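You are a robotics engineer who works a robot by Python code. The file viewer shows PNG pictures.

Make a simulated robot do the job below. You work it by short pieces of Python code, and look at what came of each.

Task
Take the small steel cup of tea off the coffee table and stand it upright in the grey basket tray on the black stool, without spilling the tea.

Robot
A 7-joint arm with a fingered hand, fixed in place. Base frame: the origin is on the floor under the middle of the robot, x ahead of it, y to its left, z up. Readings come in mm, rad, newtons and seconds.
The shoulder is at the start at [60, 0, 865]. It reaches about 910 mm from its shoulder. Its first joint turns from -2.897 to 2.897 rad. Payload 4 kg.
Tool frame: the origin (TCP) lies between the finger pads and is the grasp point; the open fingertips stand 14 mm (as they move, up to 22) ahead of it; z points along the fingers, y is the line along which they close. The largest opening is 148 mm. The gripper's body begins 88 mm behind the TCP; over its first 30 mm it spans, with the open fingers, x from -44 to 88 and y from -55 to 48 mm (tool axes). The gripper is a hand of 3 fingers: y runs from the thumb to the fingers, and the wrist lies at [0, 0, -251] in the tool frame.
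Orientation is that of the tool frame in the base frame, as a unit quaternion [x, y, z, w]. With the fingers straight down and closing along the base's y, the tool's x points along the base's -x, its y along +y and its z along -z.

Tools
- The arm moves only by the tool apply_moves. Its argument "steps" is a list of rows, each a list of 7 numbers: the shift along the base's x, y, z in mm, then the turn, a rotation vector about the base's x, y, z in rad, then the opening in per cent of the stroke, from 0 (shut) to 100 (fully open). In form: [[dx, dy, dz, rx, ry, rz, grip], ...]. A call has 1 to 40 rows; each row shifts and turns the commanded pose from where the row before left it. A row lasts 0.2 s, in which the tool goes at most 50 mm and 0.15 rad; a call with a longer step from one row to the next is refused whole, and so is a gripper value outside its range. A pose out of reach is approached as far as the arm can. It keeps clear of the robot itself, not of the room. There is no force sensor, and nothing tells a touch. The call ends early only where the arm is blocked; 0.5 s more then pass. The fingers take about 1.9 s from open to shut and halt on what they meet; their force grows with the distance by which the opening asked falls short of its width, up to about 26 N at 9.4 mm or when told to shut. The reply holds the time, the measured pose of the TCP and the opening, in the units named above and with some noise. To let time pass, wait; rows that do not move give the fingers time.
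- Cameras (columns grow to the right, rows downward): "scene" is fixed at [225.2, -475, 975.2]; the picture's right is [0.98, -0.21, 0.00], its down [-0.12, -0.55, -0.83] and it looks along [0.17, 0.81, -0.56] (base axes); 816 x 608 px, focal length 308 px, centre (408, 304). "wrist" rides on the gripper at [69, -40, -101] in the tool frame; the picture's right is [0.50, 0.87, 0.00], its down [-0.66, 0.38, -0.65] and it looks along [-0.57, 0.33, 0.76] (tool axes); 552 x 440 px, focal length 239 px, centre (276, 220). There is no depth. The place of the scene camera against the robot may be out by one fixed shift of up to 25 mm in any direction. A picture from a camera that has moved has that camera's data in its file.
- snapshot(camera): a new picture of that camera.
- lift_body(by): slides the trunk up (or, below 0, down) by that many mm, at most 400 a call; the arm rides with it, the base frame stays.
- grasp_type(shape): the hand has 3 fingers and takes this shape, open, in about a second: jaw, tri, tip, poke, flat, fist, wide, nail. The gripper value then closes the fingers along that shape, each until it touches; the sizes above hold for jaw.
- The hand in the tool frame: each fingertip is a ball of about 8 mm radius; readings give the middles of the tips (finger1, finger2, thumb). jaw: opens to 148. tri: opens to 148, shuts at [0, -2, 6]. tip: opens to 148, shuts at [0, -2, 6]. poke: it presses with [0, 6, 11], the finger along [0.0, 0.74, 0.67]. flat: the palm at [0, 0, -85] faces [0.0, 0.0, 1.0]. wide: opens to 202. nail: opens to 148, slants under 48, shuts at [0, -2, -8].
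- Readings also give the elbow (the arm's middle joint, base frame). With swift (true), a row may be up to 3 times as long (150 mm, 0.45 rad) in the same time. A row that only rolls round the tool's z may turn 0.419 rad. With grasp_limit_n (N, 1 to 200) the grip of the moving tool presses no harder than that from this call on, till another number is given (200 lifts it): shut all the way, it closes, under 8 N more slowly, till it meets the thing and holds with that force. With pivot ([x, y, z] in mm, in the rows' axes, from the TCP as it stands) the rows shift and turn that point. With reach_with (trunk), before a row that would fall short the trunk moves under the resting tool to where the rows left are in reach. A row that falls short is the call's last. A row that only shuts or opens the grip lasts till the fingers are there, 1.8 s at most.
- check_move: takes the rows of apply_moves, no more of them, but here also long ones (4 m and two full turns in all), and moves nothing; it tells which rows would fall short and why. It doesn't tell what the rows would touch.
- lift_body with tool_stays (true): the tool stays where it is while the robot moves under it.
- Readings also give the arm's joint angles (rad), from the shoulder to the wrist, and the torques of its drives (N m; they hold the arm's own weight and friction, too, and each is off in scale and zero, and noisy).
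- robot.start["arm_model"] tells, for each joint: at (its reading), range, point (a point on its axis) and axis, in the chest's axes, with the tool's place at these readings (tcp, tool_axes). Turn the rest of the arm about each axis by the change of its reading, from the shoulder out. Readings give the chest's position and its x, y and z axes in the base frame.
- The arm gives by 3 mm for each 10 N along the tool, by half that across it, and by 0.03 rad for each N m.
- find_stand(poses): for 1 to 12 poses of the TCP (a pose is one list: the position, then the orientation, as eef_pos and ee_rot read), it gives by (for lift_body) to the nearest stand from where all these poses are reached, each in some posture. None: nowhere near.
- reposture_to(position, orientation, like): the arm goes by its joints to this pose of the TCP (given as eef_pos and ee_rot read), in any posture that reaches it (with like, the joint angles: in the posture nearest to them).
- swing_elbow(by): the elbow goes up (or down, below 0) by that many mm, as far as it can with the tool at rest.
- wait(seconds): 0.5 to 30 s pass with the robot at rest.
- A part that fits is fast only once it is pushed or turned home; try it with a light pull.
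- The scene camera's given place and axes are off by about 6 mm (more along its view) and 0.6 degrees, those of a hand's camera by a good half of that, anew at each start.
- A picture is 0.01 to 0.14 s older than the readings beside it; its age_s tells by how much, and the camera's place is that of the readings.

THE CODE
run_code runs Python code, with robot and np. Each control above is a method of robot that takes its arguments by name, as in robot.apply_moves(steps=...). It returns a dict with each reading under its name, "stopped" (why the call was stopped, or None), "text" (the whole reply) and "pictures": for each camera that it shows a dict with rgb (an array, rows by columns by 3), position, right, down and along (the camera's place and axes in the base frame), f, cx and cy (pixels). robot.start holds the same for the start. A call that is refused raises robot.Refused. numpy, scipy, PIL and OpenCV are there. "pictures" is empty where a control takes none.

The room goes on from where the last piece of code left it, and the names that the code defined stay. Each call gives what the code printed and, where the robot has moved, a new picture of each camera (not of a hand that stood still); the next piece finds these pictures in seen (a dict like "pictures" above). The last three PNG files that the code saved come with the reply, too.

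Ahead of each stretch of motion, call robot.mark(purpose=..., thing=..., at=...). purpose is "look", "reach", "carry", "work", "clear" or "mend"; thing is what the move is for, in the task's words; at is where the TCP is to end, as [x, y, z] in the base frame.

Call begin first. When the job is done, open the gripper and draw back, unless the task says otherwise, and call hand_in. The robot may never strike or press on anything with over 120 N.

Request:
begin()

```text
The code runs in /workdir/runs/start0.
time: 0.0
eef_pos: [340.1, 286.3, 698.6]
ee_rot: [0.0, 1.0, 0.0, 0.0]
gripper_width: 148.0
shape: jaw
fingertips: [[70.9, 41.1, 5.7], [-70.9, 40.9, 5.8], [-0.3, -81.5, 6.0]]
joint angles: [-0.689, 0.379, 0.126, 2.032, -0.07, 0.735, -0.714]
joint torques: [0.11, -14.7, 0.33, -3.93, -0.07, 0.03, 0.02]
elbow: [178.2, 104.3, 1166.7]
trunk travel left (down, up): [-300.0, 290.0]
chest position: [-0.5, -0.0, 864.9]
chest axes: [[1.0, 0.0, 0.0], [0.0, 1.0, -0.0001], [0.0, 0.0001, 1.0]]
at 0 s; pictures: scene, wrist
```

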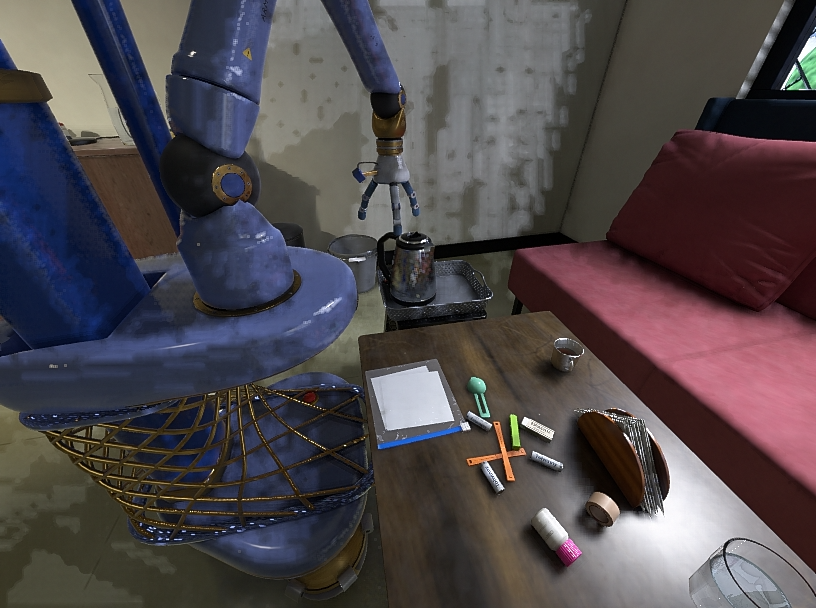

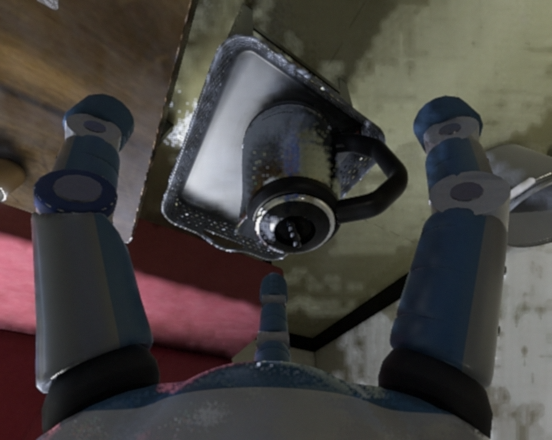

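```python
from PIL import Image
import json
s=robot.start
print(s.keys())
for k,v in s['pictures'].items():
    print(k,{a:(b if a!='rgb' else b.shape) for a,b in v.items()})
print(s['arm_model'])
print(s['text'])
def crop(img,box,sc,name):
    im=Image.fromarray(img).crop(box)
    im=im.resize((im.width*sc,im.height*sc),Image.LANCZOS); im.save(name)
sc0=s['pictures']['scene']; w0=s['pictures']['wrist']
crop(sc0['rgb'],(520,310,620,400),9,'a.png')
crop(sc0['rgb'],(340,200,520,350),6,'b.png')
crop(w0['rgb'],(0,0,552,440),2,'c.png')
```

```text
dict_keys(['stopped', 'text', 'time', 'eef_pos', 'ee_rot', 'gripper_width', 'shape', 'fingertips', 'joint angles', 'joint torques', 'elbow', 'trunk travel left (down, up)', 'chest position', 'chest axes', 'pictures', 'arm_model'])
scene {'position': array([ 225.2, -475. ,  975.2]), 'right': array([ 0.9786, -0.2058,  0.    ]), 'down': array([-0.1162, -0.5524, -0.8255]), 'along': array([ 0.1699,  0.8078, -0.5644]), 'f': 308.0, 'cx': 408.0, 'cy': 304.0, 'age_s': 0.095, 'rgb': (608, 816, 3)}
wrist {'position': array([273.9, 247.6, 798.3]), 'right': array([-0.4991,  0.8666,  0.0018]), 'down': array([0.6557, 0.3762, 0.6546]), 'along': array([ 0.5666,  0.3279, -0.756 ]), 'f': 239.2, 'cx': 276.0, 'cy': 220.0, 'age_s': 0.084, 'rgb': (440, 552, 3)}
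{'at': [-0.68871, 0.37926, 0.12584, 2.03191, -0.06929, 0.73443, -0.71367], 'range': [[-2.86234, 2.86234], [-1.46608, 2.05949], [-2.56563, 2.56563], [0.03491, 2.56563], [-2.86234, 2.86234], [-2.00713, 2.00713], [-3.00197, 3.00197]], 'point': [[60.0, -0.1, -161.7], [60.0, -0.1, 0.2], [88.8, 23.6, 94.0], [179.3, 104.0, 299.5], [244.3, 175.2, 247.1], [340.7, 286.6, 83.9], [340.7, 286.6, 13.9]], 'axis': [[0.0, 0.0001, -1.0], [-0.6355, 0.7721, 0.0001], [0.2859, 0.2352, 0.929], [-0.7205, 0.6919, 0.0465], [0.4387, 0.5067, -0.7422], [-0.7559, 0.6547, 0.0002], [-0.0001, 0.0001, -1.0]], 'slides': [False, False, False, False, False, False, False], 'tcp': [340.7, 286.6, -166.8], 'tool_axes': [[-1.0, 0.0001, 0.0001], [0.0001, 1.0, 0.0001], [-0.0001, 0.0001, -1.0]]}
time: 0.0
eef_pos: [340.1, 286.3, 698.6]
ee_rot: [0.0, 1.0, 0.0, 0.0]
gripper_width: 148.0
shape: jaw
fingertips: [[70.9, 41.1, 5.7], [-70.9, 40.9, 5.8], [-0.3, -81.5, 6.0]]
joint angles: [-0.689, 0.379, 0.126, 2.032, -0.07, 0.735, -0.714]
joint torques: [0.11, -14.7, 0.33, -3.93, -0.07, 0.03, 0.02]
elbow: [178.2, 104.3, 1166.7]
trunk travel left (down, up): [-300.0, 290.0]
chest position: [-0.5, -0.0, 864.9]
chest axes: [[1.0, 0.0, 0.0], [0.0, 1.0, -0.0001], [0.0, 0.0001, 1.0]]
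at 0 s; pictures: a.png, b.png, c.png
```

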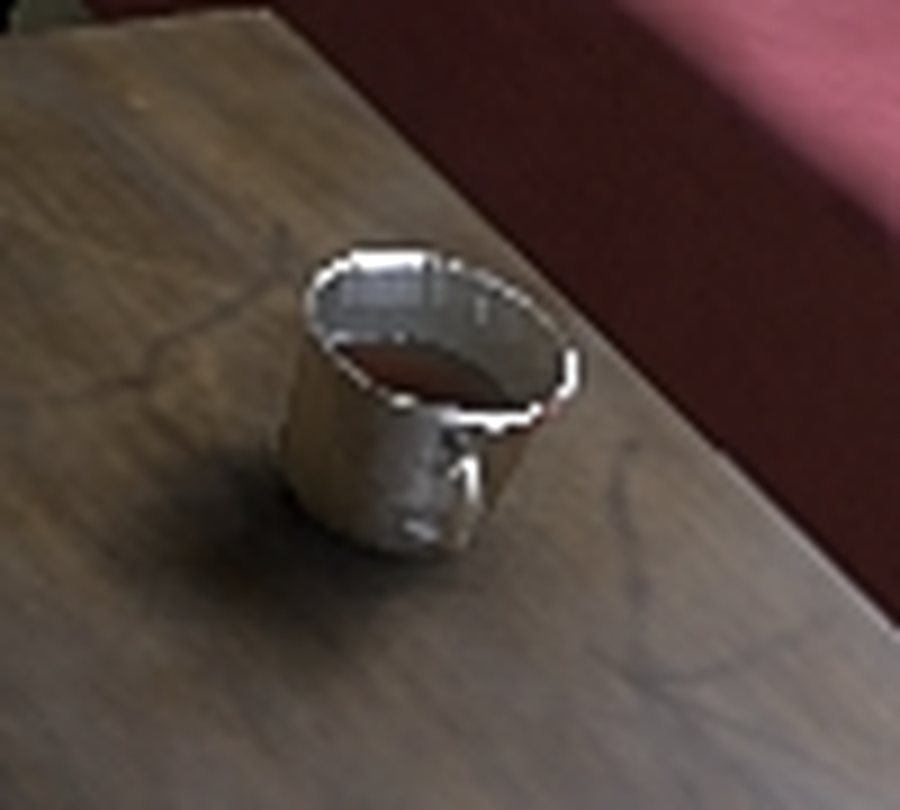

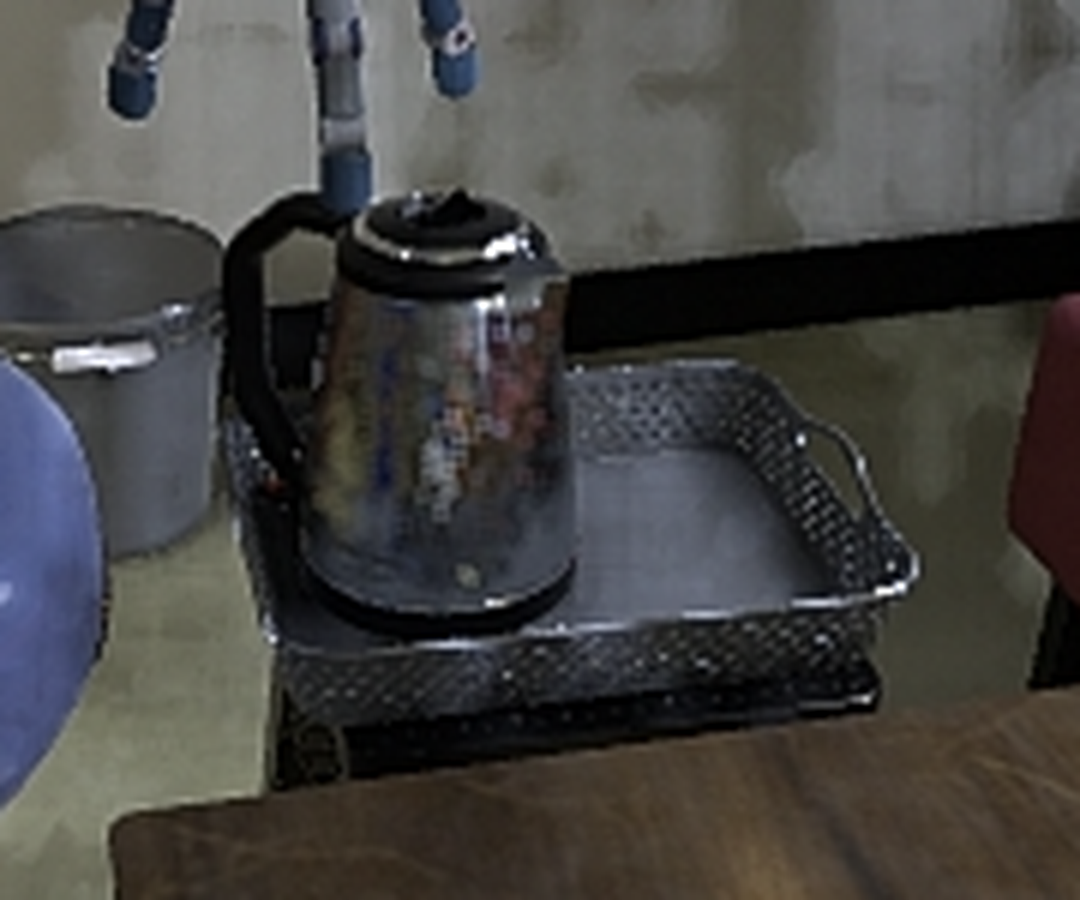

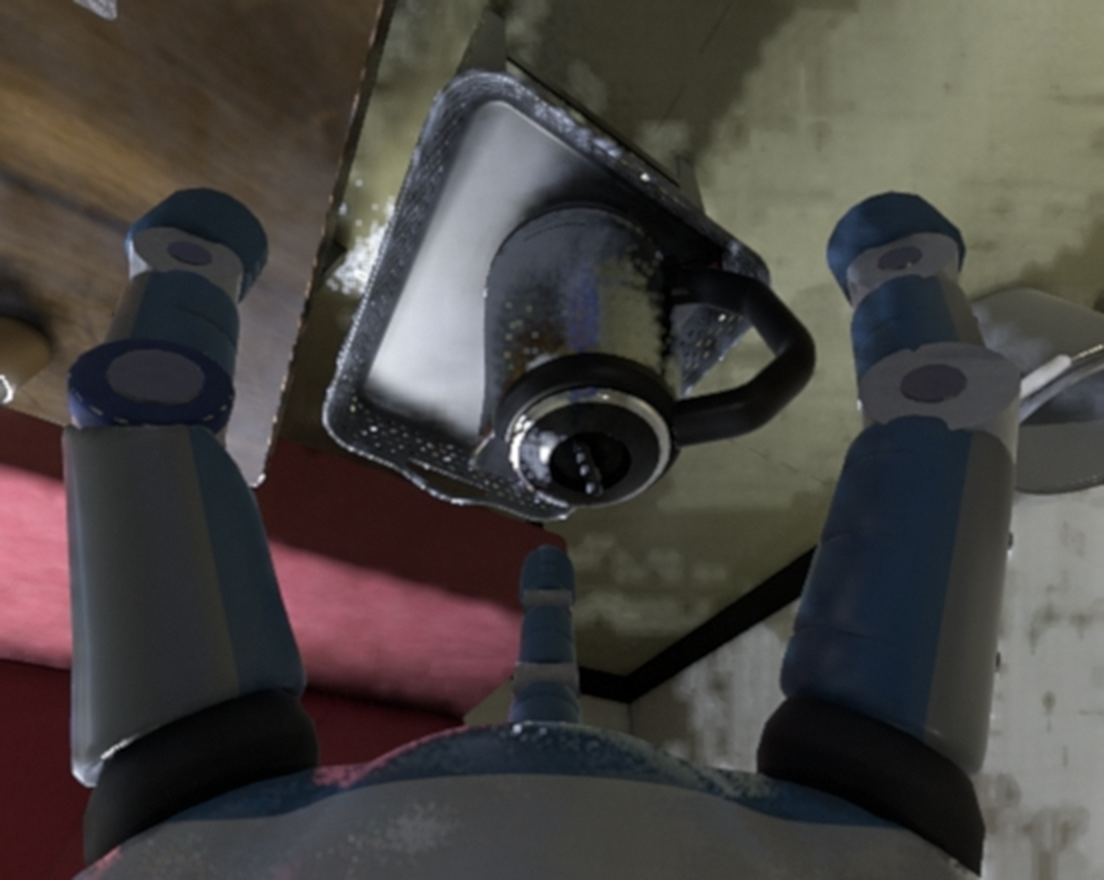

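```python
from scipy.spatial.transform import Rotation as R
np.set_printoptions(precision=1,suppress=True)
def ray(c,u,v):
    d=c['along']+c['right']*(u-c['cx'])/c['f']+c['down']*(v-c['cy'])/c['f']
    return c['position'].astype(float),d/np.linalg.norm(d)
def proj(c,p):
    d=np.asarray(p,float)-c['position']; z=d@c['along']
    return np.stack([c['cx']+c['f']*(d@c['right'])/z,c['cy']+c['f']*(d@c['down'])/z],-1)
def onz(c,u,v,z):
    o,d=ray(c,u,v); return o+d*(z-o[2])/d[2]
def tri(*obs):
    A=np.zeros((3,3));b=np.zeros(3)
    rs=[ray(*o) for o in obs]
    for o,d in rs:
        M=np.eye(3)-np.outer(d,d);A+=M;b+=M@o
    p=np.linalg.solve(A,b)
    return p,[round(float(np.linalg.norm(np.cross(p-o,d))),1) for o,d in rs]
Rt=R.from_quat(s['ee_rot']).as_matrix()
for t in s['fingertips']:
    p=np.array(s['eef_pos'])+Rt@np.array(t); print(p,proj(sc0,p),proj(w0,p))
print('table corner',tri((sc0,549.5,311),(w0,130,243.5)))
print('kettle knob',tri((sc0,415.5,233.5),(w0,295,234)))
print('tray near right rim',tri((sc0,492,297),(w0,165,215)))
print('tray near left rim',tri((sc0,385,307),(w0,233,38)))
print('tray far right rim',tri((sc0,465,261),(w0,283,258)))
print('floor near right',tri((sc0,479,300),(w0,183,195)))
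crop(sc0['rgb'],(345,160,435,250),10,'a.png')
crop(w0['rgb'],(140,20,420,280),4,'b.png')
crop(w0['rgb'],(0,120,140,270),6,'c.png')
```

```text
[269.2 327.4 692.9] [361.9 222.6] [441.3 122.5]
[411.  327.2 692.8] [414.1 219. ] [276.5 286.2]
[340.4 204.8 692.6] [396.5 238.2] [113.2 123.7]
table corner (array([780.1, 161.2, 436.4]), [10.5, 10.5])
kettle knob (array([412.9, 346. , 637.1]), [9.4, 9.4])
tray near right rim (array([615. , 213.5, 476.3]), [9.4, 9.4])
tray near left rim (array([309.6, 219.6, 489.3]), [3.1, 3.1])
tray far right rim (array([624.8, 464.5, 467.1]), [12.4, 12.4])
floor near right (array([578.2, 228.1, 458.1]), [14.5, 14.5])
at 0 s; pictures: a.png, b.png, c.png
```

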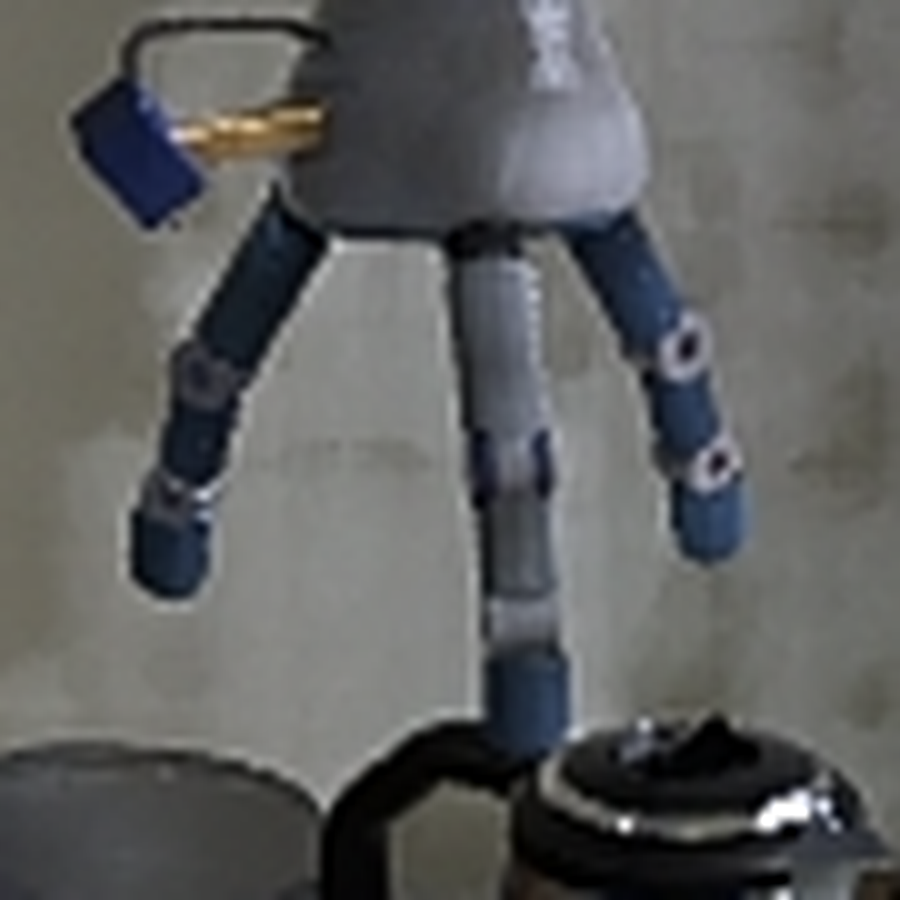

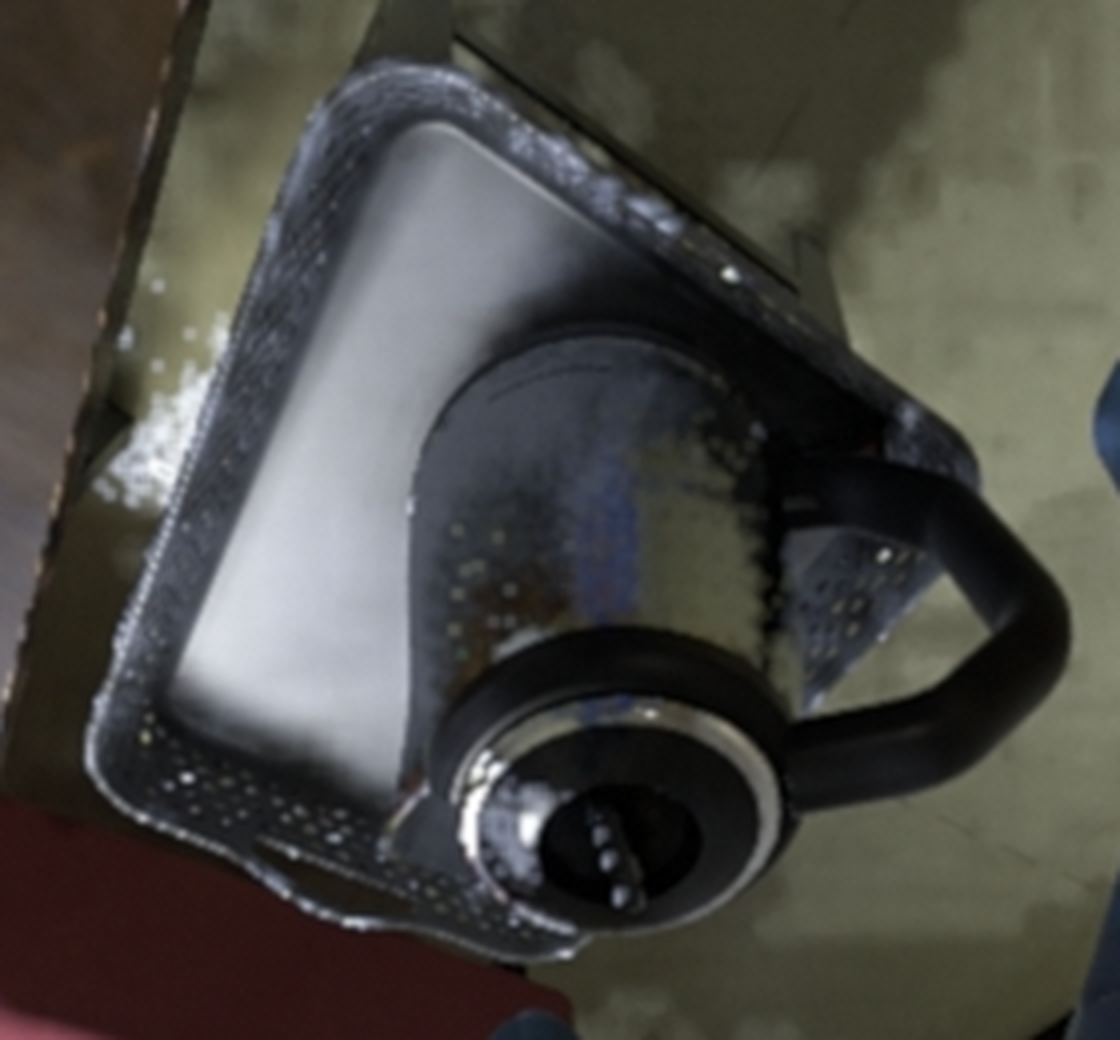

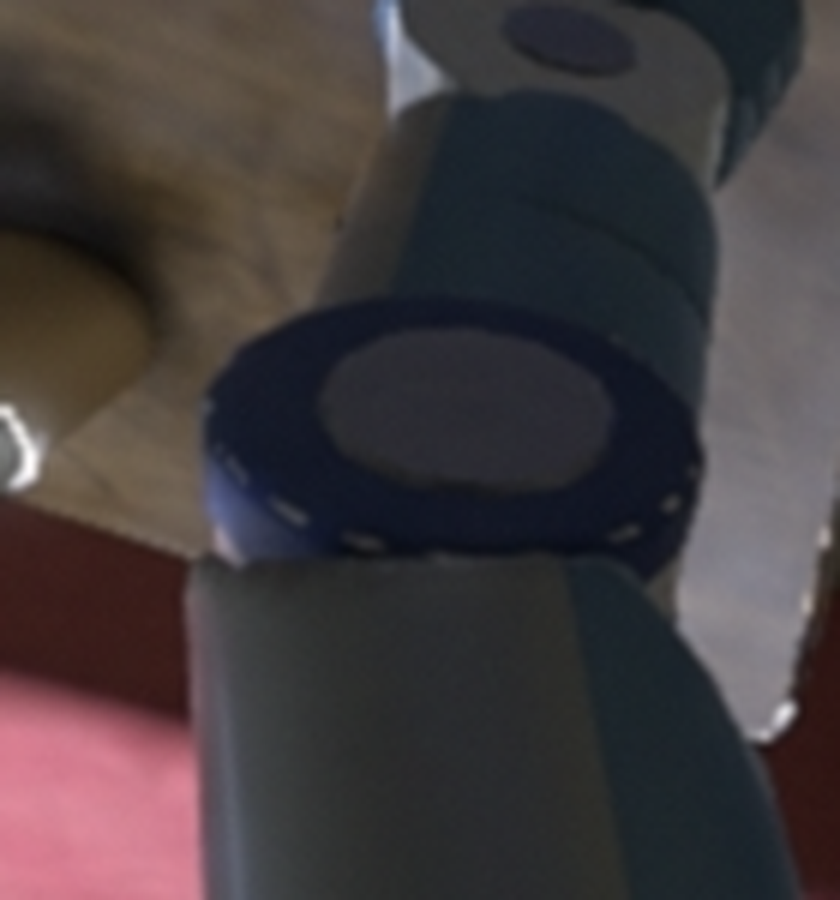

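```python
from scipy.optimize import least_squares
tips=[np.array(s['eef_pos'])+Rt@np.array(t) for t in s['fingertips']]
tobs=np.array([(362.0,216.2),(415.8,212.7),(397.7,231.8)])
def shifted(c,d):
    c=dict(c); c['position']=c['position']+d; return c
pairs=[((549.5,311),(130,243.5)),((415.5,233.5),(293,233)),((492,297),(165,215))]
def res(d):
    c=shifted(sc0,d); r=list((proj(c,np.array(tips))-tobs).ravel()/0.7)
    for a,b in pairs: r.append(tri((c,*a),(w0,*b))[1][0]/3)
    return r+list(d/14)
o=least_squares(res,np.zeros(3)); print(o.x,np.round(o.fun,2))
dS=o.x; sc=shifted(sc0,dS)
print('table corner',tri((sc,549.5,311),(w0,130,243.5)))
print('kettle knob',tri((sc,415.5,233.5),(w0,293,233)))
print('tray near right rim',tri((sc,492,297),(w0,165,215)))
print('tray near left rim',tri((sc,385,307),(w0,233,38)))
print('tray far right rim',tri((sc,465,261),(w0,283,258)))
print('spout',tri((sc,434,245.5),(w0,236,233)))
for z in (420,430,440,450):
    print(z,'cup base',onz(sc,562.5,363.5,z),'rim',onz(sc,569.3,347.6,z+55), 'tab',onz(sc,359,336,z),onz(sc,549.5,311,z),onz(w0,130,243.5,z),onz(w0,191,0,z),onz(w0,25,175,z))
```

```text
[ -2.2   5.4 -18.3] [ 0.4  0.3 -0.5  0.3 -0.  -0.4  1.   1.   0.8 -0.2  0.4 -1.3]
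table corner (array([776. , 160.2, 430.1]), [2.9, 2.9])
kettle knob (array([414.5, 347.9, 624.5]), [3.1, 3.1])
tray near right rim (array([613.6, 212.5, 468. ]), [2.4, 2.4])
tray near left rim (array([308.9, 218.5, 475.8]), [5.4, 5.4])
tray far right rim (array([626.2, 467.6, 455.7]), [5.2, 5.2])
spout (array([459.2, 302.5, 604.8]), [0.9, 0.9])
420 cup base [696.5 -26.2 420. ] rim [694.1 -29.8 475. ] tab [224.7 177.1 420. ] [790.9 175.5 420. ] [784.8 158.  420. ] [313.1 156.8 420. ] [689.1 -32.5 420. ]
430 cup base [687.6 -34.4 430. ] rim [684.3 -38.9 485. ] tab [224.7 165.1 430. ] [780.3 163.5 430. ] [771.3 160.4 430. ] [312.1 159.2 430. ] [678.1 -25.  430. ]
440 cup base [678.8 -42.7 440. ] rim [674.5 -48.  495. ] tab [224.7 153.  440. ] [769.8 151.5 440. ] [757.8 162.7 440. ] [311.1 161.6 440. ] [667.1 -17.6 440. ]
450 cup base [670. -51. 450.] rim [664.8 -57.1 505. ] tab [224.6 141.  450. ] [759.2 139.5 450. ] [744.3 165.1 450. ] [310. 164. 450.] [656.2 -10.2 450. ]
at 0 s; pictures: none, as the robot has not moved
```

```python
rimpx=np.array([(308,305),(325,272),(370,255),(430,258),(490,278),(545,318),(573,365),(562,402),(520,420),(460,418),(400,402),(350,368),(320,335)])/9+[520,310]
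def fitcirc(P):
    o=least_squares(lambda a:np.hypot(P[:,0]-a[0],P[:,1]-a[1])-a[2],[P[:,0].mean(),P[:,1].mean(),30]); return o.x,np.abs(o.fun).max()
for z in (480,487,495):
    P=np.array([onz(sc,*p,z) for p in rimpx]); c,e=fitcirc(P); h=onz(sc,520+455/9,310+432/9,z-5)
    print(z,c,e,np.degrees(np.arctan2(h[1]-c[1],h[0]-c[0])))
def quat(yaw): return (R.from_euler('z',yaw,degrees=True)*R.from_quat([0,1,0,0])).as_quat()
print(robot.check_move(steps=[[200,-190,0,0,0,0.4,80],[145,-134,-120,0,0,0.3,70],[0,0,-115,0,0,0,70],[0,0,100,0,0,0,50],[-130,320,0,0,0,0,50],[0,0,-130,0,0,0,50]])['text'])
print(robot.find_stand(poses=[[685,-38,462,*quat(40)],[685,-38,570,*quat(40)],[555,280,440,*quat(50)]])['text'])
```

```text
480 [689.1 -32.9  30.9] 0.7250533515355038 -116.2046087028203
487 [682.2 -39.3  30.4] 0.7144116378521623 -116.13901174289558
495 [674.4 -46.7  29.9] 0.7022496793995003 -116.06112178603057
every row is in reach
fingertips at the last pose, as now bent (base frame): [[475.0, 268.0, 427.0], [584.0, 360.0, 427.0], [609.0, 220.0, 427.0]]
by: -100.0
at 0 s; pictures: scene, wrist
```

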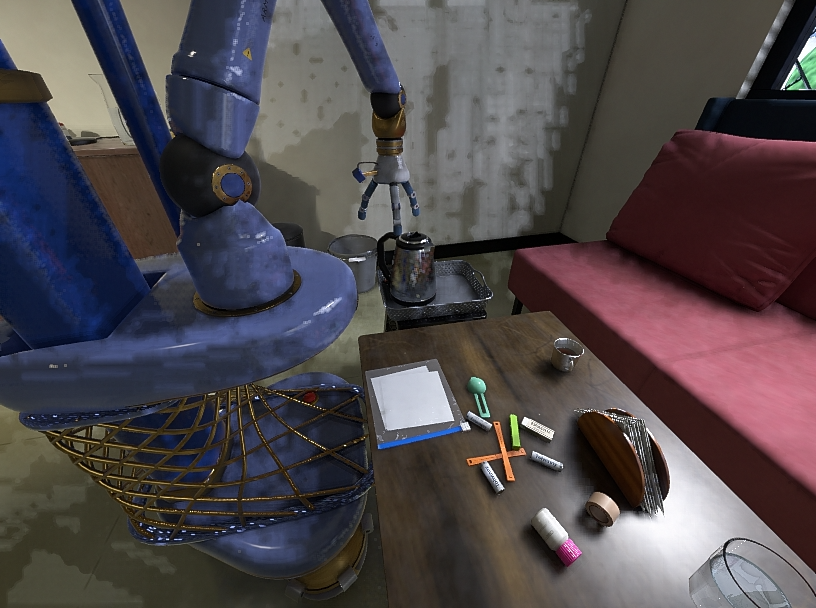

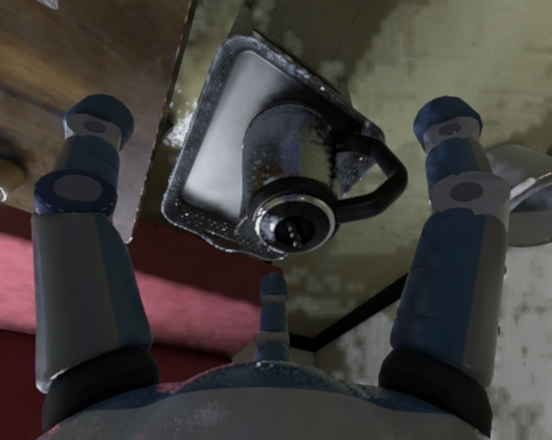

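```python
from scipy.interpolate import CubicSpline, PchipInterpolator
cmd={'p':np.array([340.1,286.3,698.6]),'yaw':0.0,'g':100.0}
def plan(wps,n,yaw=None,g=None,prof='cos'):
    P=np.array([cmd['p']]+[np.array(w,float) for w in wps])
    t=np.r_[0,np.cumsum(np.linalg.norm(np.diff(P,axis=0),axis=1))]
    f=PchipInterpolator(t,P) if len(P)>2 else (lambda x:P[0]+np.outer(x/t[-1],P[1]-P[0]))
    tt=np.linspace(0,t[-1],600); Q=f(tt); L=np.r_[0,np.cumsum(np.linalg.norm(np.diff(Q,axis=0),axis=1))]
    u=np.linspace(0,1,n+1)
    a=(1-np.cos(np.pi*u))/2 if prof=='cos' else 10*u**3-15*u**4+6*u**5
    X=f(np.interp(a*L[-1],L,tt))
    yaw=cmd['yaw'] if yaw is None else yaw; g=cmd['g'] if g is None else g
    Y=np.radians(cmd['yaw']+(yaw-cmd['yaw'])*a); G=cmd['g']+(g-cmd['g'])*a
    rows=[[*map(float,X[i+1]-X[i]),0.0,0.0,float(Y[i+1]-Y[i]),float(G[i+1])] for i in range(n)]
    return rows,{'p':X[-1],'yaw':yaw,'g':g},X
def show(r):
    for k in ('stopped','time','eef_pos','ee_rot','gripper_width','fingertips','joint angles','joint torques','chest position'): print(k,r.get(k))
def go(pl,**kw):
    r=robot.apply_moves(steps=pl[0],**kw); cmd.update(pl[1]); show(r); return r
pl=plan([[500,140,690],[640,0,630],[682,-39,560]],17,yaw=34,g=70)
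print(pl[2]); print(max(np.linalg.norm(r[:3]) for r in pl[0]))
ck=robot.check_move(steps=pl[0]); print(ck['text'])
if 'every row is in reach' in ck['text']:
    robot.mark(purpose='reach',thing='small steel cup of tea',at=[682,-39,560])
    r1=go(pl)
```

```text
[[340.1 286.3 698.6]
 [343.4 283.4 698.6]
 [353.2 274.8 698.5]
 [369.1 260.7 698.3]
 [390.5 241.5 697.7]
 [416.6 217.9 696.5]
 [446.4 190.5 694.6]
 [478.9 160.1 692. ]
 [512.6 127.8 688.3]
 [545.9  94.6 680.4]
 [577.7  62.4 668.3]
 [607.   32.6 653.1]
 [632.9   6.8 635.7]
 [653.4 -12.7 614.9]
 [666.7 -25.1 592.7]
 [675.3 -33.  575. ]
 [680.3 -37.5 563.8]
 [682.  -39.  560. ]]
47.669038170187925
every row is in reach
fingertips at the last pose, as now bent (base frame): [[601.0, -44.0, 553.0], [718.0, 35.0, 553.0], [728.0, -107.0, 553.0]]
stopped None
time 3.9
eef_pos [681.6, -39.3, 557.6]
ee_rot [-0.293, 0.956, 0.001, -0.001]
gripper_width 104.8
fingertips [[51.7, 30.2, 6.4], [-52.0, 29.8, 5.8], [0.5, -60.3, 6.2]]
joint angles [0.14, 1.227, 0.18, 0.899, -0.194, 1.031, -2.142]
joint torques [0.0, -26.08, 0.94, -4.55, -0.12, -0.04, 0.05]
chest position [-0.3, -0.1, 864.9]
at 4 s; pictures: scene, wrist
```

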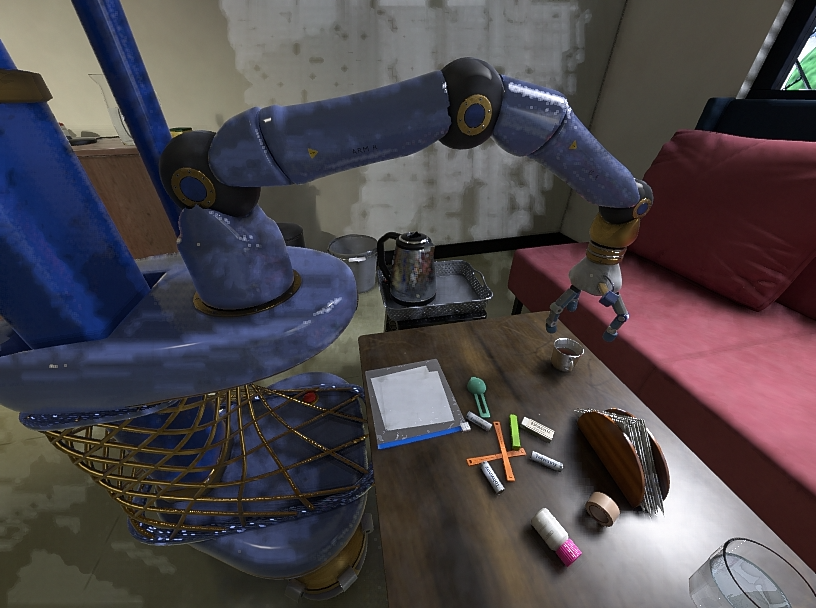

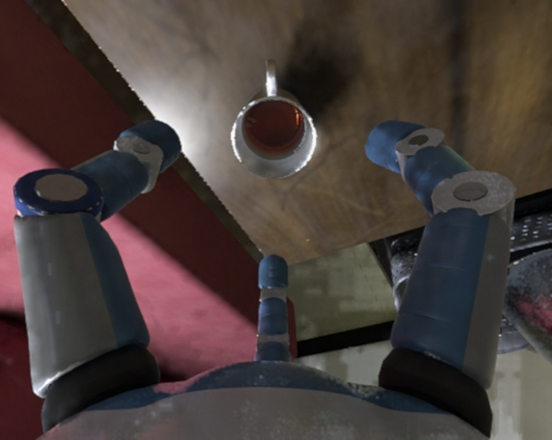

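```python
w1=seen['wrist']; s1=seen['scene']
print({a:b for a,b in w1.items() if a!='rgb'})
crop(w1['rgb'],(215,50,335,190),8,'a.png')
crop(s1['rgb'],(530,270,640,390),8,'b.png')
crop(w1['rgb'],(230,200,552,380),4,'c.png')
R1=R.from_quat(r1['ee_rot']).as_matrix()
for t in r1['fingertips']:
    p=np.array(r1['eef_pos'])+R1@np.array(t); print(p,proj(sc,p),proj(w1,p))
```

```text
{'position': array([ 648.2, -111. ,  659. ]), 'right': array([-0.9,  0.4,  0. ]), 'down': array([0.3, 0.7, 0.7]), 'along': array([ 0.3,  0.6, -0.8]), 'f': 239.2, 'cx': 276.0, 'cy': 220.0, 'age_s': 0.073}
[621.8 -43.2 551.3] [553.4 329.4] [388.  149.5]
[708.   14.5 551.8] [572.5 308.7] [278.  268.3]
[715.  -89.5 551.3] [608.4 337.7] [168.8 148.8]
at 4 s; pictures: a.png, b.png, c.png
```

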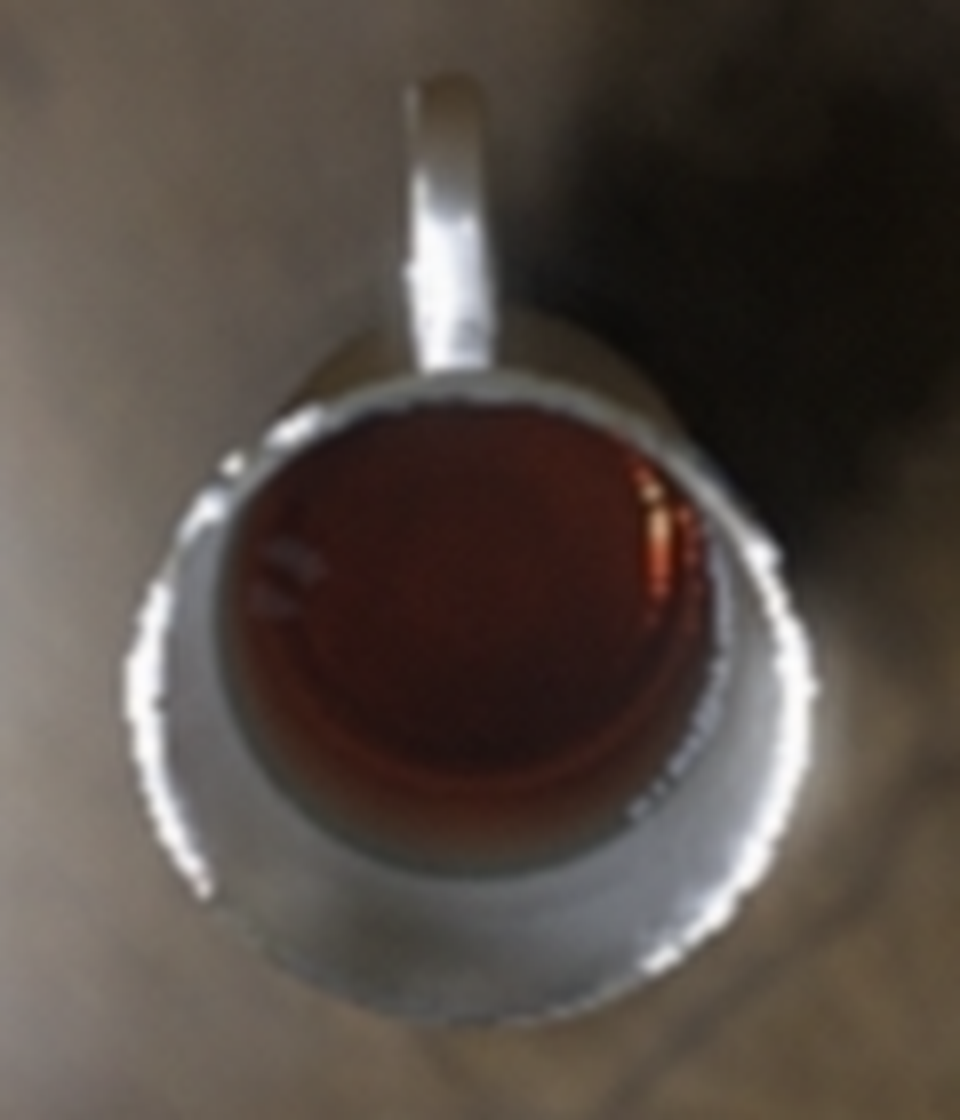

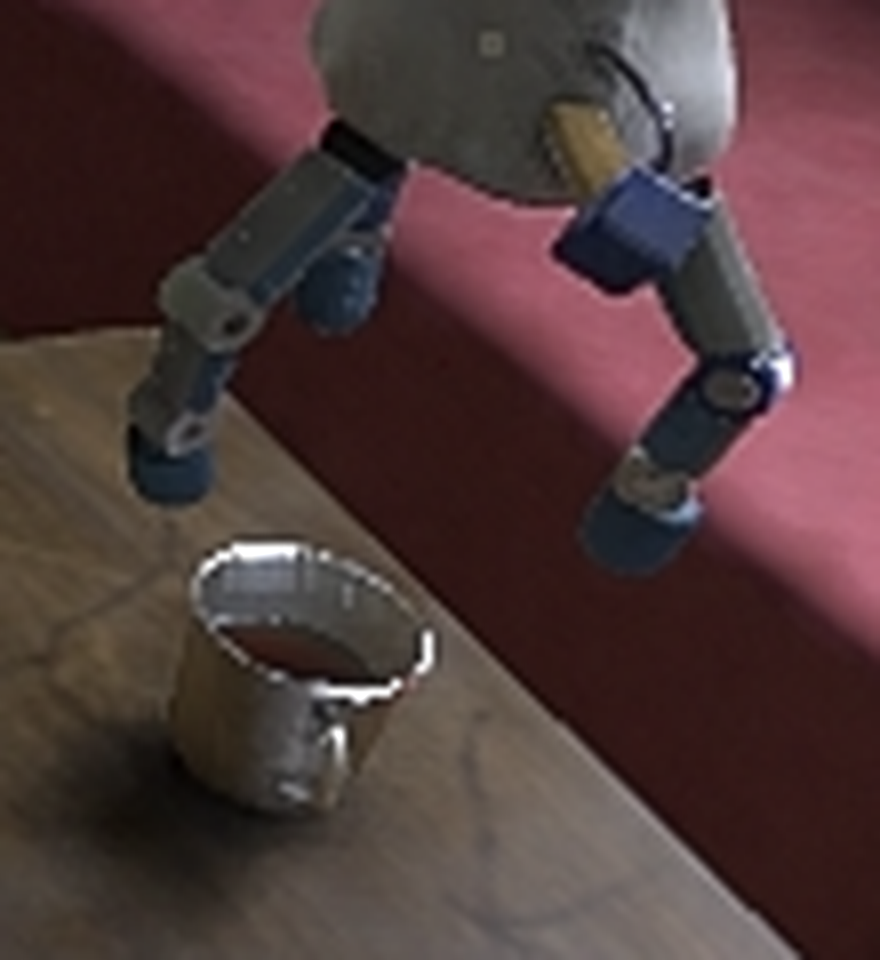

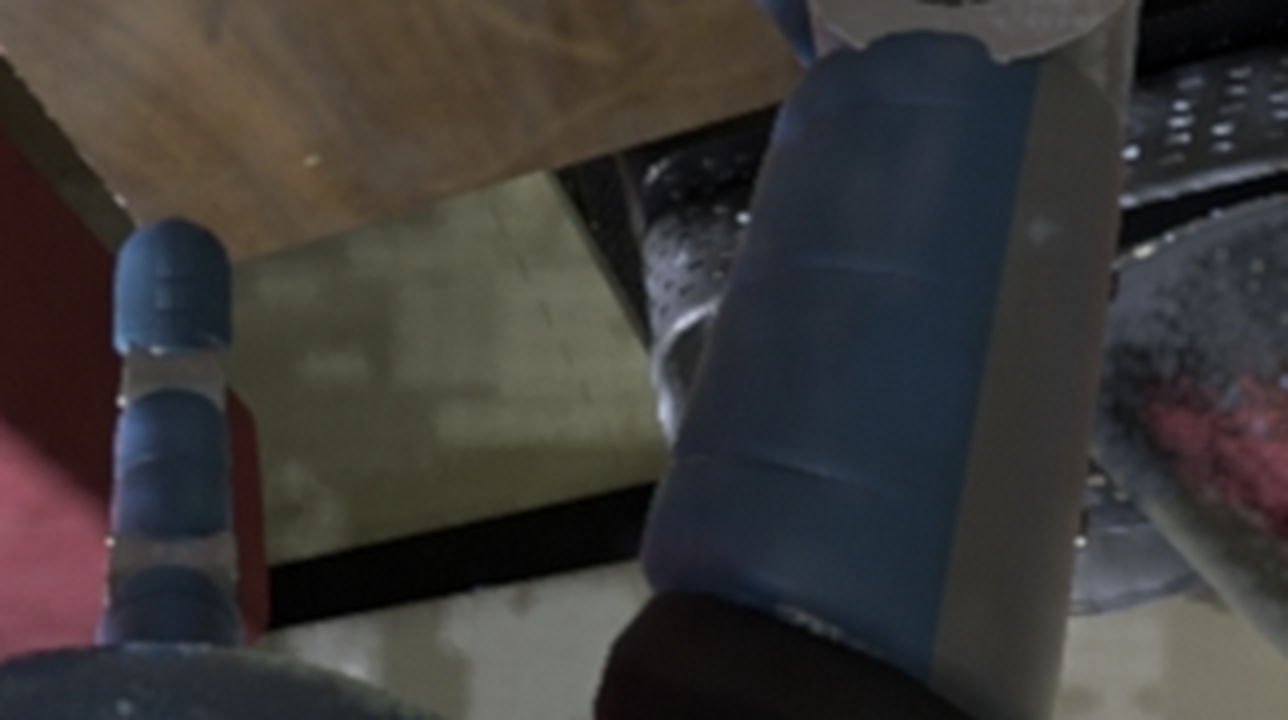

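```python
def adj(c,dp,dr,local):
    c=dict(c); M=np.array([c['right'],c['down'],c['along']]).T
    c['position']=c['position']+(M@dp if local else dp)
    M2=M@R.from_rotvec(dr).as_matrix(); c['right'],c['down'],c['along']=M2.T
    return c
def tipsof(r):
    Rm=R.from_quat(r['ee_rot']).as_matrix(); return np.array([np.array(r['eef_pos'])+Rm@np.array(t) for t in r['fingertips']])
T0=tipsof(s);T1=tipsof(r1)
tobs1=np.array([(551.5,328.4),(572.1,306.9),(609.6,336.3)])
rimw=np.array([(135,690),(152,595),(200,505),(290,420),(380,382),(460,372),(560,385),(680,448),(770,550),(806,685),(790,800),(735,905),(660,972),(560,1015),(470,1025),(330,997),(200,890),(150,790)])/8+[215,50]
def cams(x):
    return adj(sc0,x[0:3],x[3:6]/1000,False),(lambda c:adj(c,x[6:9],x[9:12]/1000,True))
def res(x):
    S,W=cams(x); W0=W(w0);W1=W(w1); r=[]
    r+=list((proj(S,T0)-tobs).ravel()/0.8)+list((proj(S,T1)-tobs1).ravel()/1.0)
    r+=list((proj(W0,T0[1])-[273.5,285])/[1,2])+list((proj(W1,T1[1])-[273.2,268])/[1,2])
    r+=list((proj(W1,T1[[0,2]])-[(389,145),(158,145)]).ravel()/5)
    cx,cy,cz,cr,zt=x[12:17]
    for c,px,sg in ((S,rimpx,1.5),(W1,rimw,1.0)):
        P=np.array([onz(c,*p,cz) for p in px]); r+=list((np.hypot(P[:,0]-cx,P[:,1]-cy)-cr)/sg)
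    r+=list((onz(S,549.7,311,zt)-onz(W0,130,243.5,zt))[:2]/4)
    r+=list((onz(S,535.4,321.1,zt)-onz(W1,307.7,240.2,zt))[:2]/2.5)
    for a,b in [(w,p) for w,p in ((W0,(191,0)),(W0,(150,150)),(W1,(368,242.5)),(W1,(424,225.5)),(W1,(290,264.5)),(S,(365,335.3)),(S,(450,323.7)),(S,(540,311.8)))]:
        p=onz(a,*b,zt); r.append((p[1]-x[17]-x[18]*(p[0]-500)/1000)/2.5)
    for a,b in [((415.5,233.5),(293,233)),((434,245.5),(236,233))]: r.append(tri((S,*a),(W0,*b))[1][0]/2.5)
    return r+list(x[0:3]/14)+list(x[3:6]/8)+list(x[6:9]/2.5)+list(x[9:12]/5)
x0=np.r_[dS,np.zeros(9),682,-39,487,30,432,160,0]
o=least_squares(res,x0); print(o.x); print(o.fun); print(np.sqrt(np.diag(np.linalg.inv(o.jac.T@o.jac))))
X=o.x; S,W=cams(X); W0=W(w0); W1=W(w1)
print('base edge',[onz(W1,215+a/8,50+b/8,X[16]+3) for a,b in ((300,385),(380,325),(540,312),(620,352),(680,420))])
print('base edge S',[onz(S,520+a/9,310+b/9,X[16]+2) for a,b in ((282,465),(310,515),(370,550),(430,558))])
```

```text
[ -0.    2.5 -15.9  -2.5  -4.1   3.2   2.9   0.5   2.6  -3.7  -1.2  -2.9
 679.7 -43.6 487.9  30.5 430.2 161.8  -4.1]
[ 0.5  0.2 -0.5 -0.1 -0.1 -0.6  1.4  0.   0.1  0.7 -1.7  0.2 -0.7  0.3
  0.9 -0.3 -0.8  0.2  0.5 -0.   0.1 -0.   0.1  0.  -0.1 -0.7 -0.4  0.
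  0.1 -0.2  0.3 -0.6 -0.4  0.1  0.1  0.   0.2  0.2  0.1  0.  -0.2  0.1
  0.  -0.1  0.2  0.2  0.1 -0.1  0.3  0.  -0.   0.8 -1.4 -0.1  0.6  0.2
 -1.2  0.7  0.5 -0.4 -0.1  0.3  0.1  1.   0.  -0.   0.2 -1.1 -0.3 -0.5
  0.4  1.1  0.2  1.  -0.7 -0.2 -0.6]
[4.7 3.  3.8 5.2 6.  2.7 0.8 1.  1.6 3.9 4.  3.8 1.  1.4 1.9 0.3 1.7 2.
 6.4]
base edge [array([689.6, -66. , 433.2]), array([679.1, -67.4, 433.2]), array([663.4, -61.1, 433.2]), array([657.3, -53.8, 433.2]), array([654.2, -44.8, 433.2])]
base edge S [array([661.6, -28.9, 432.2]), array([658.3, -46.4, 432.2]), array([666.1, -60.4, 432.2]), array([679.2, -66. , 432.2])]
at 4 s; pictures: none, as the robot has not moved
```

```python
robot.mark(purpose='reach',thing='small steel cup of tea',at=[680,-43,471])
pl=plan([[680.4,-42.8,473]],7,g=60)
r2=go(pl)
```

```text
stopped None
time 5.7
eef_pos [680.9, -42.7, 471.2]
ee_rot [-0.293, 0.956, 0.001, -0.001]
gripper_width 89.9
fingertips [[45.9, 26.2, 6.6], [-45.9, 27.6, 5.2], [0.1, -52.2, 6.3]]
joint angles [0.136, 1.422, 0.175, 0.773, -0.208, 0.96, -2.15]
joint torques [0.34, -26.52, 0.9, -4.55, -0.1, -0.05, 0.05]
chest position [-0.3, -0.1, 864.9]
at 6 s; pictures: scene, wrist
```

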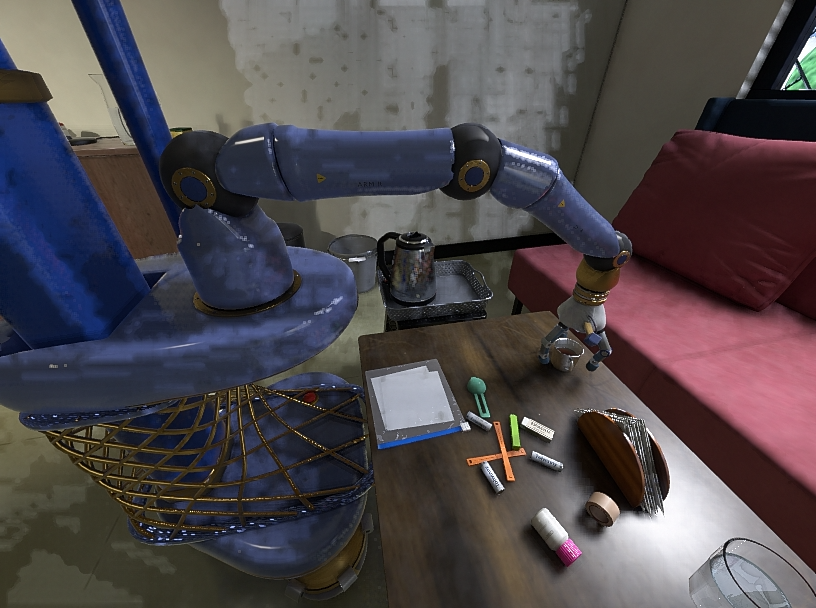

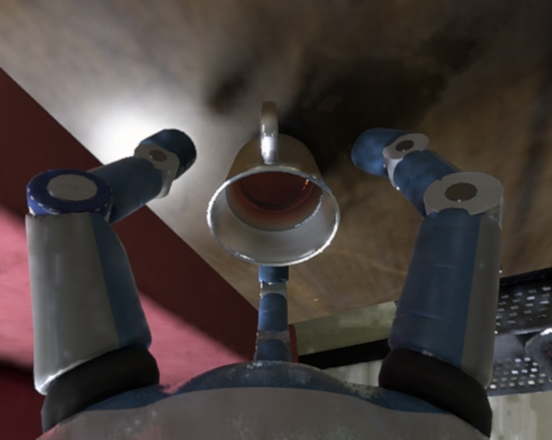

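```python
w2=seen['wrist']; s2=seen['scene']; W2=W(w2)
from PIL import ImageDraw
def overlay(img,box,k,curves,name):
    im=Image.fromarray(img).crop(box); im=im.resize((im.width*k,im.height*k),Image.LANCZOS); d=ImageDraw.Draw(im)
    for c in curves:
        for p in (np.atleast_2d(c)-box[:2])*k: d.ellipse([p[0]-2,p[1]-2,p[0]+2,p[1]+2],fill=(0,255,0))
    im.save(name)
th=np.linspace(0,2*np.pi,36,endpoint=False)
def circ(x,y,z,r): return np.c_[x+r*np.cos(th),y+r*np.sin(th),np.full_like(th,z)]
overlay(w2['rgb'],(130,90,430,300),4,[proj(W2,circ(*X[12:16])),proj(W2,circ(X[12],X[13],X[16]+3,24)),proj(W2,tipsof(r2))],'a.png')
overlay(s2['rgb'],(525,300,625,390),9,[proj(S,circ(*X[12:16])),proj(S,tipsof(r2))],'b.png')
```

```text
at 6 s; pictures: a.png, b.png
```

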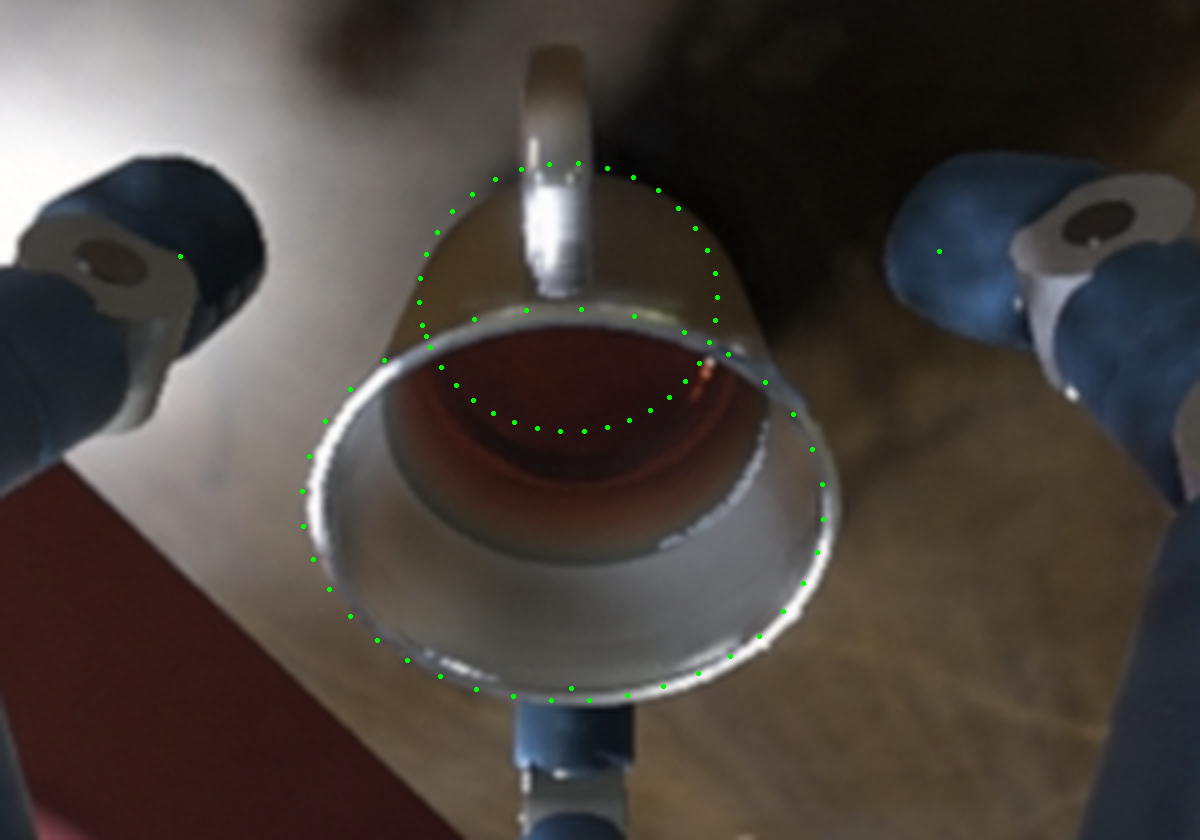

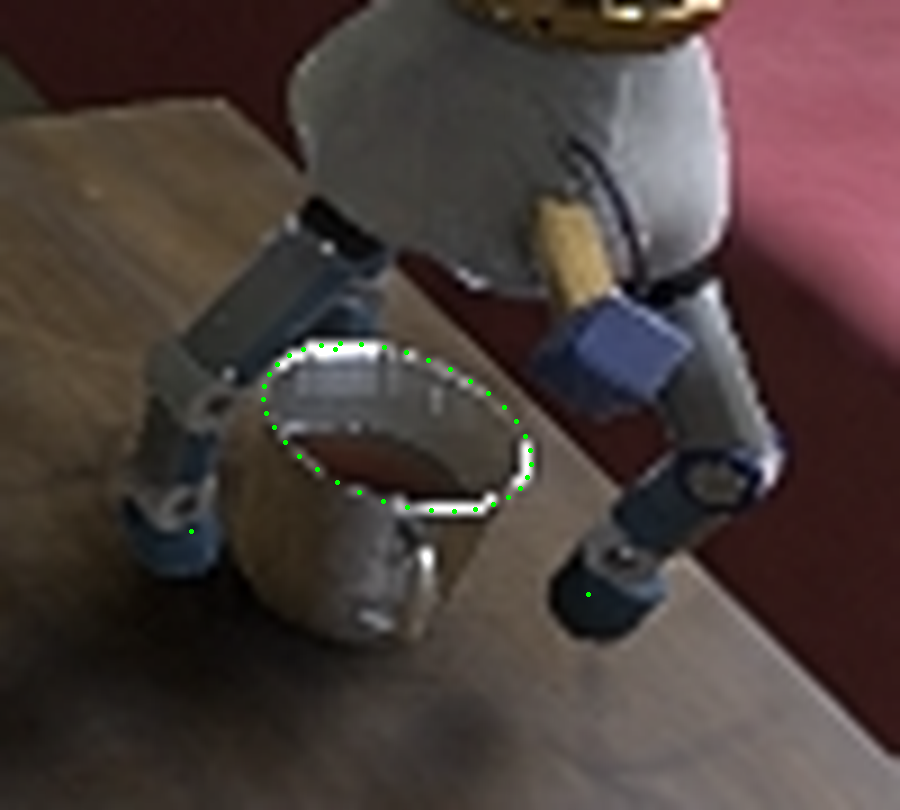

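```python
robot.mark(purpose='reach',thing='small steel cup of tea',at=[680,-43,471])
r3=robot.apply_moves(steps=[[0,0,0,0,0,0,0]],grasp_limit_n=12); cmd['g']=0.0; show(r3)
w3=robot.snapshot(camera='wrist')['pictures']['wrist']; s3=robot.snapshot(camera='scene')['pictures']['scene']; W3=W(w3)
overlay(w3['rgb'],(130,90,430,300),4,[proj(W3,circ(*X[12:16])),proj(W3,circ(X[12],X[13],X[16]+3,24)),proj(W3,tipsof(r3))],'a.png')
overlay(s3['rgb'],(525,300,625,390),9,[proj(S,circ(*X[12:16])),proj(S,tipsof(r3))],'b.png')
```

```text
stopped None
time 8.1
eef_pos [681.0, -42.6, 471.3]
ee_rot [-0.293, 0.956, 0.002, 0.0]
gripper_width 48.0
fingertips [[28.3, 16.8, 5.8], [-27.1, 15.5, 4.9], [-0.2, -31.0, 5.9]]
joint angles [0.136, 1.421, 0.175, 0.775, -0.208, 0.958, -2.15]
joint torques [0.25, -26.86, 1.19, -4.76, -0.11, 0.02, 0.01]
chest position [-0.3, -0.1, 864.9]
at 8 s; pictures: scene, wrist, a.png, b.png
```

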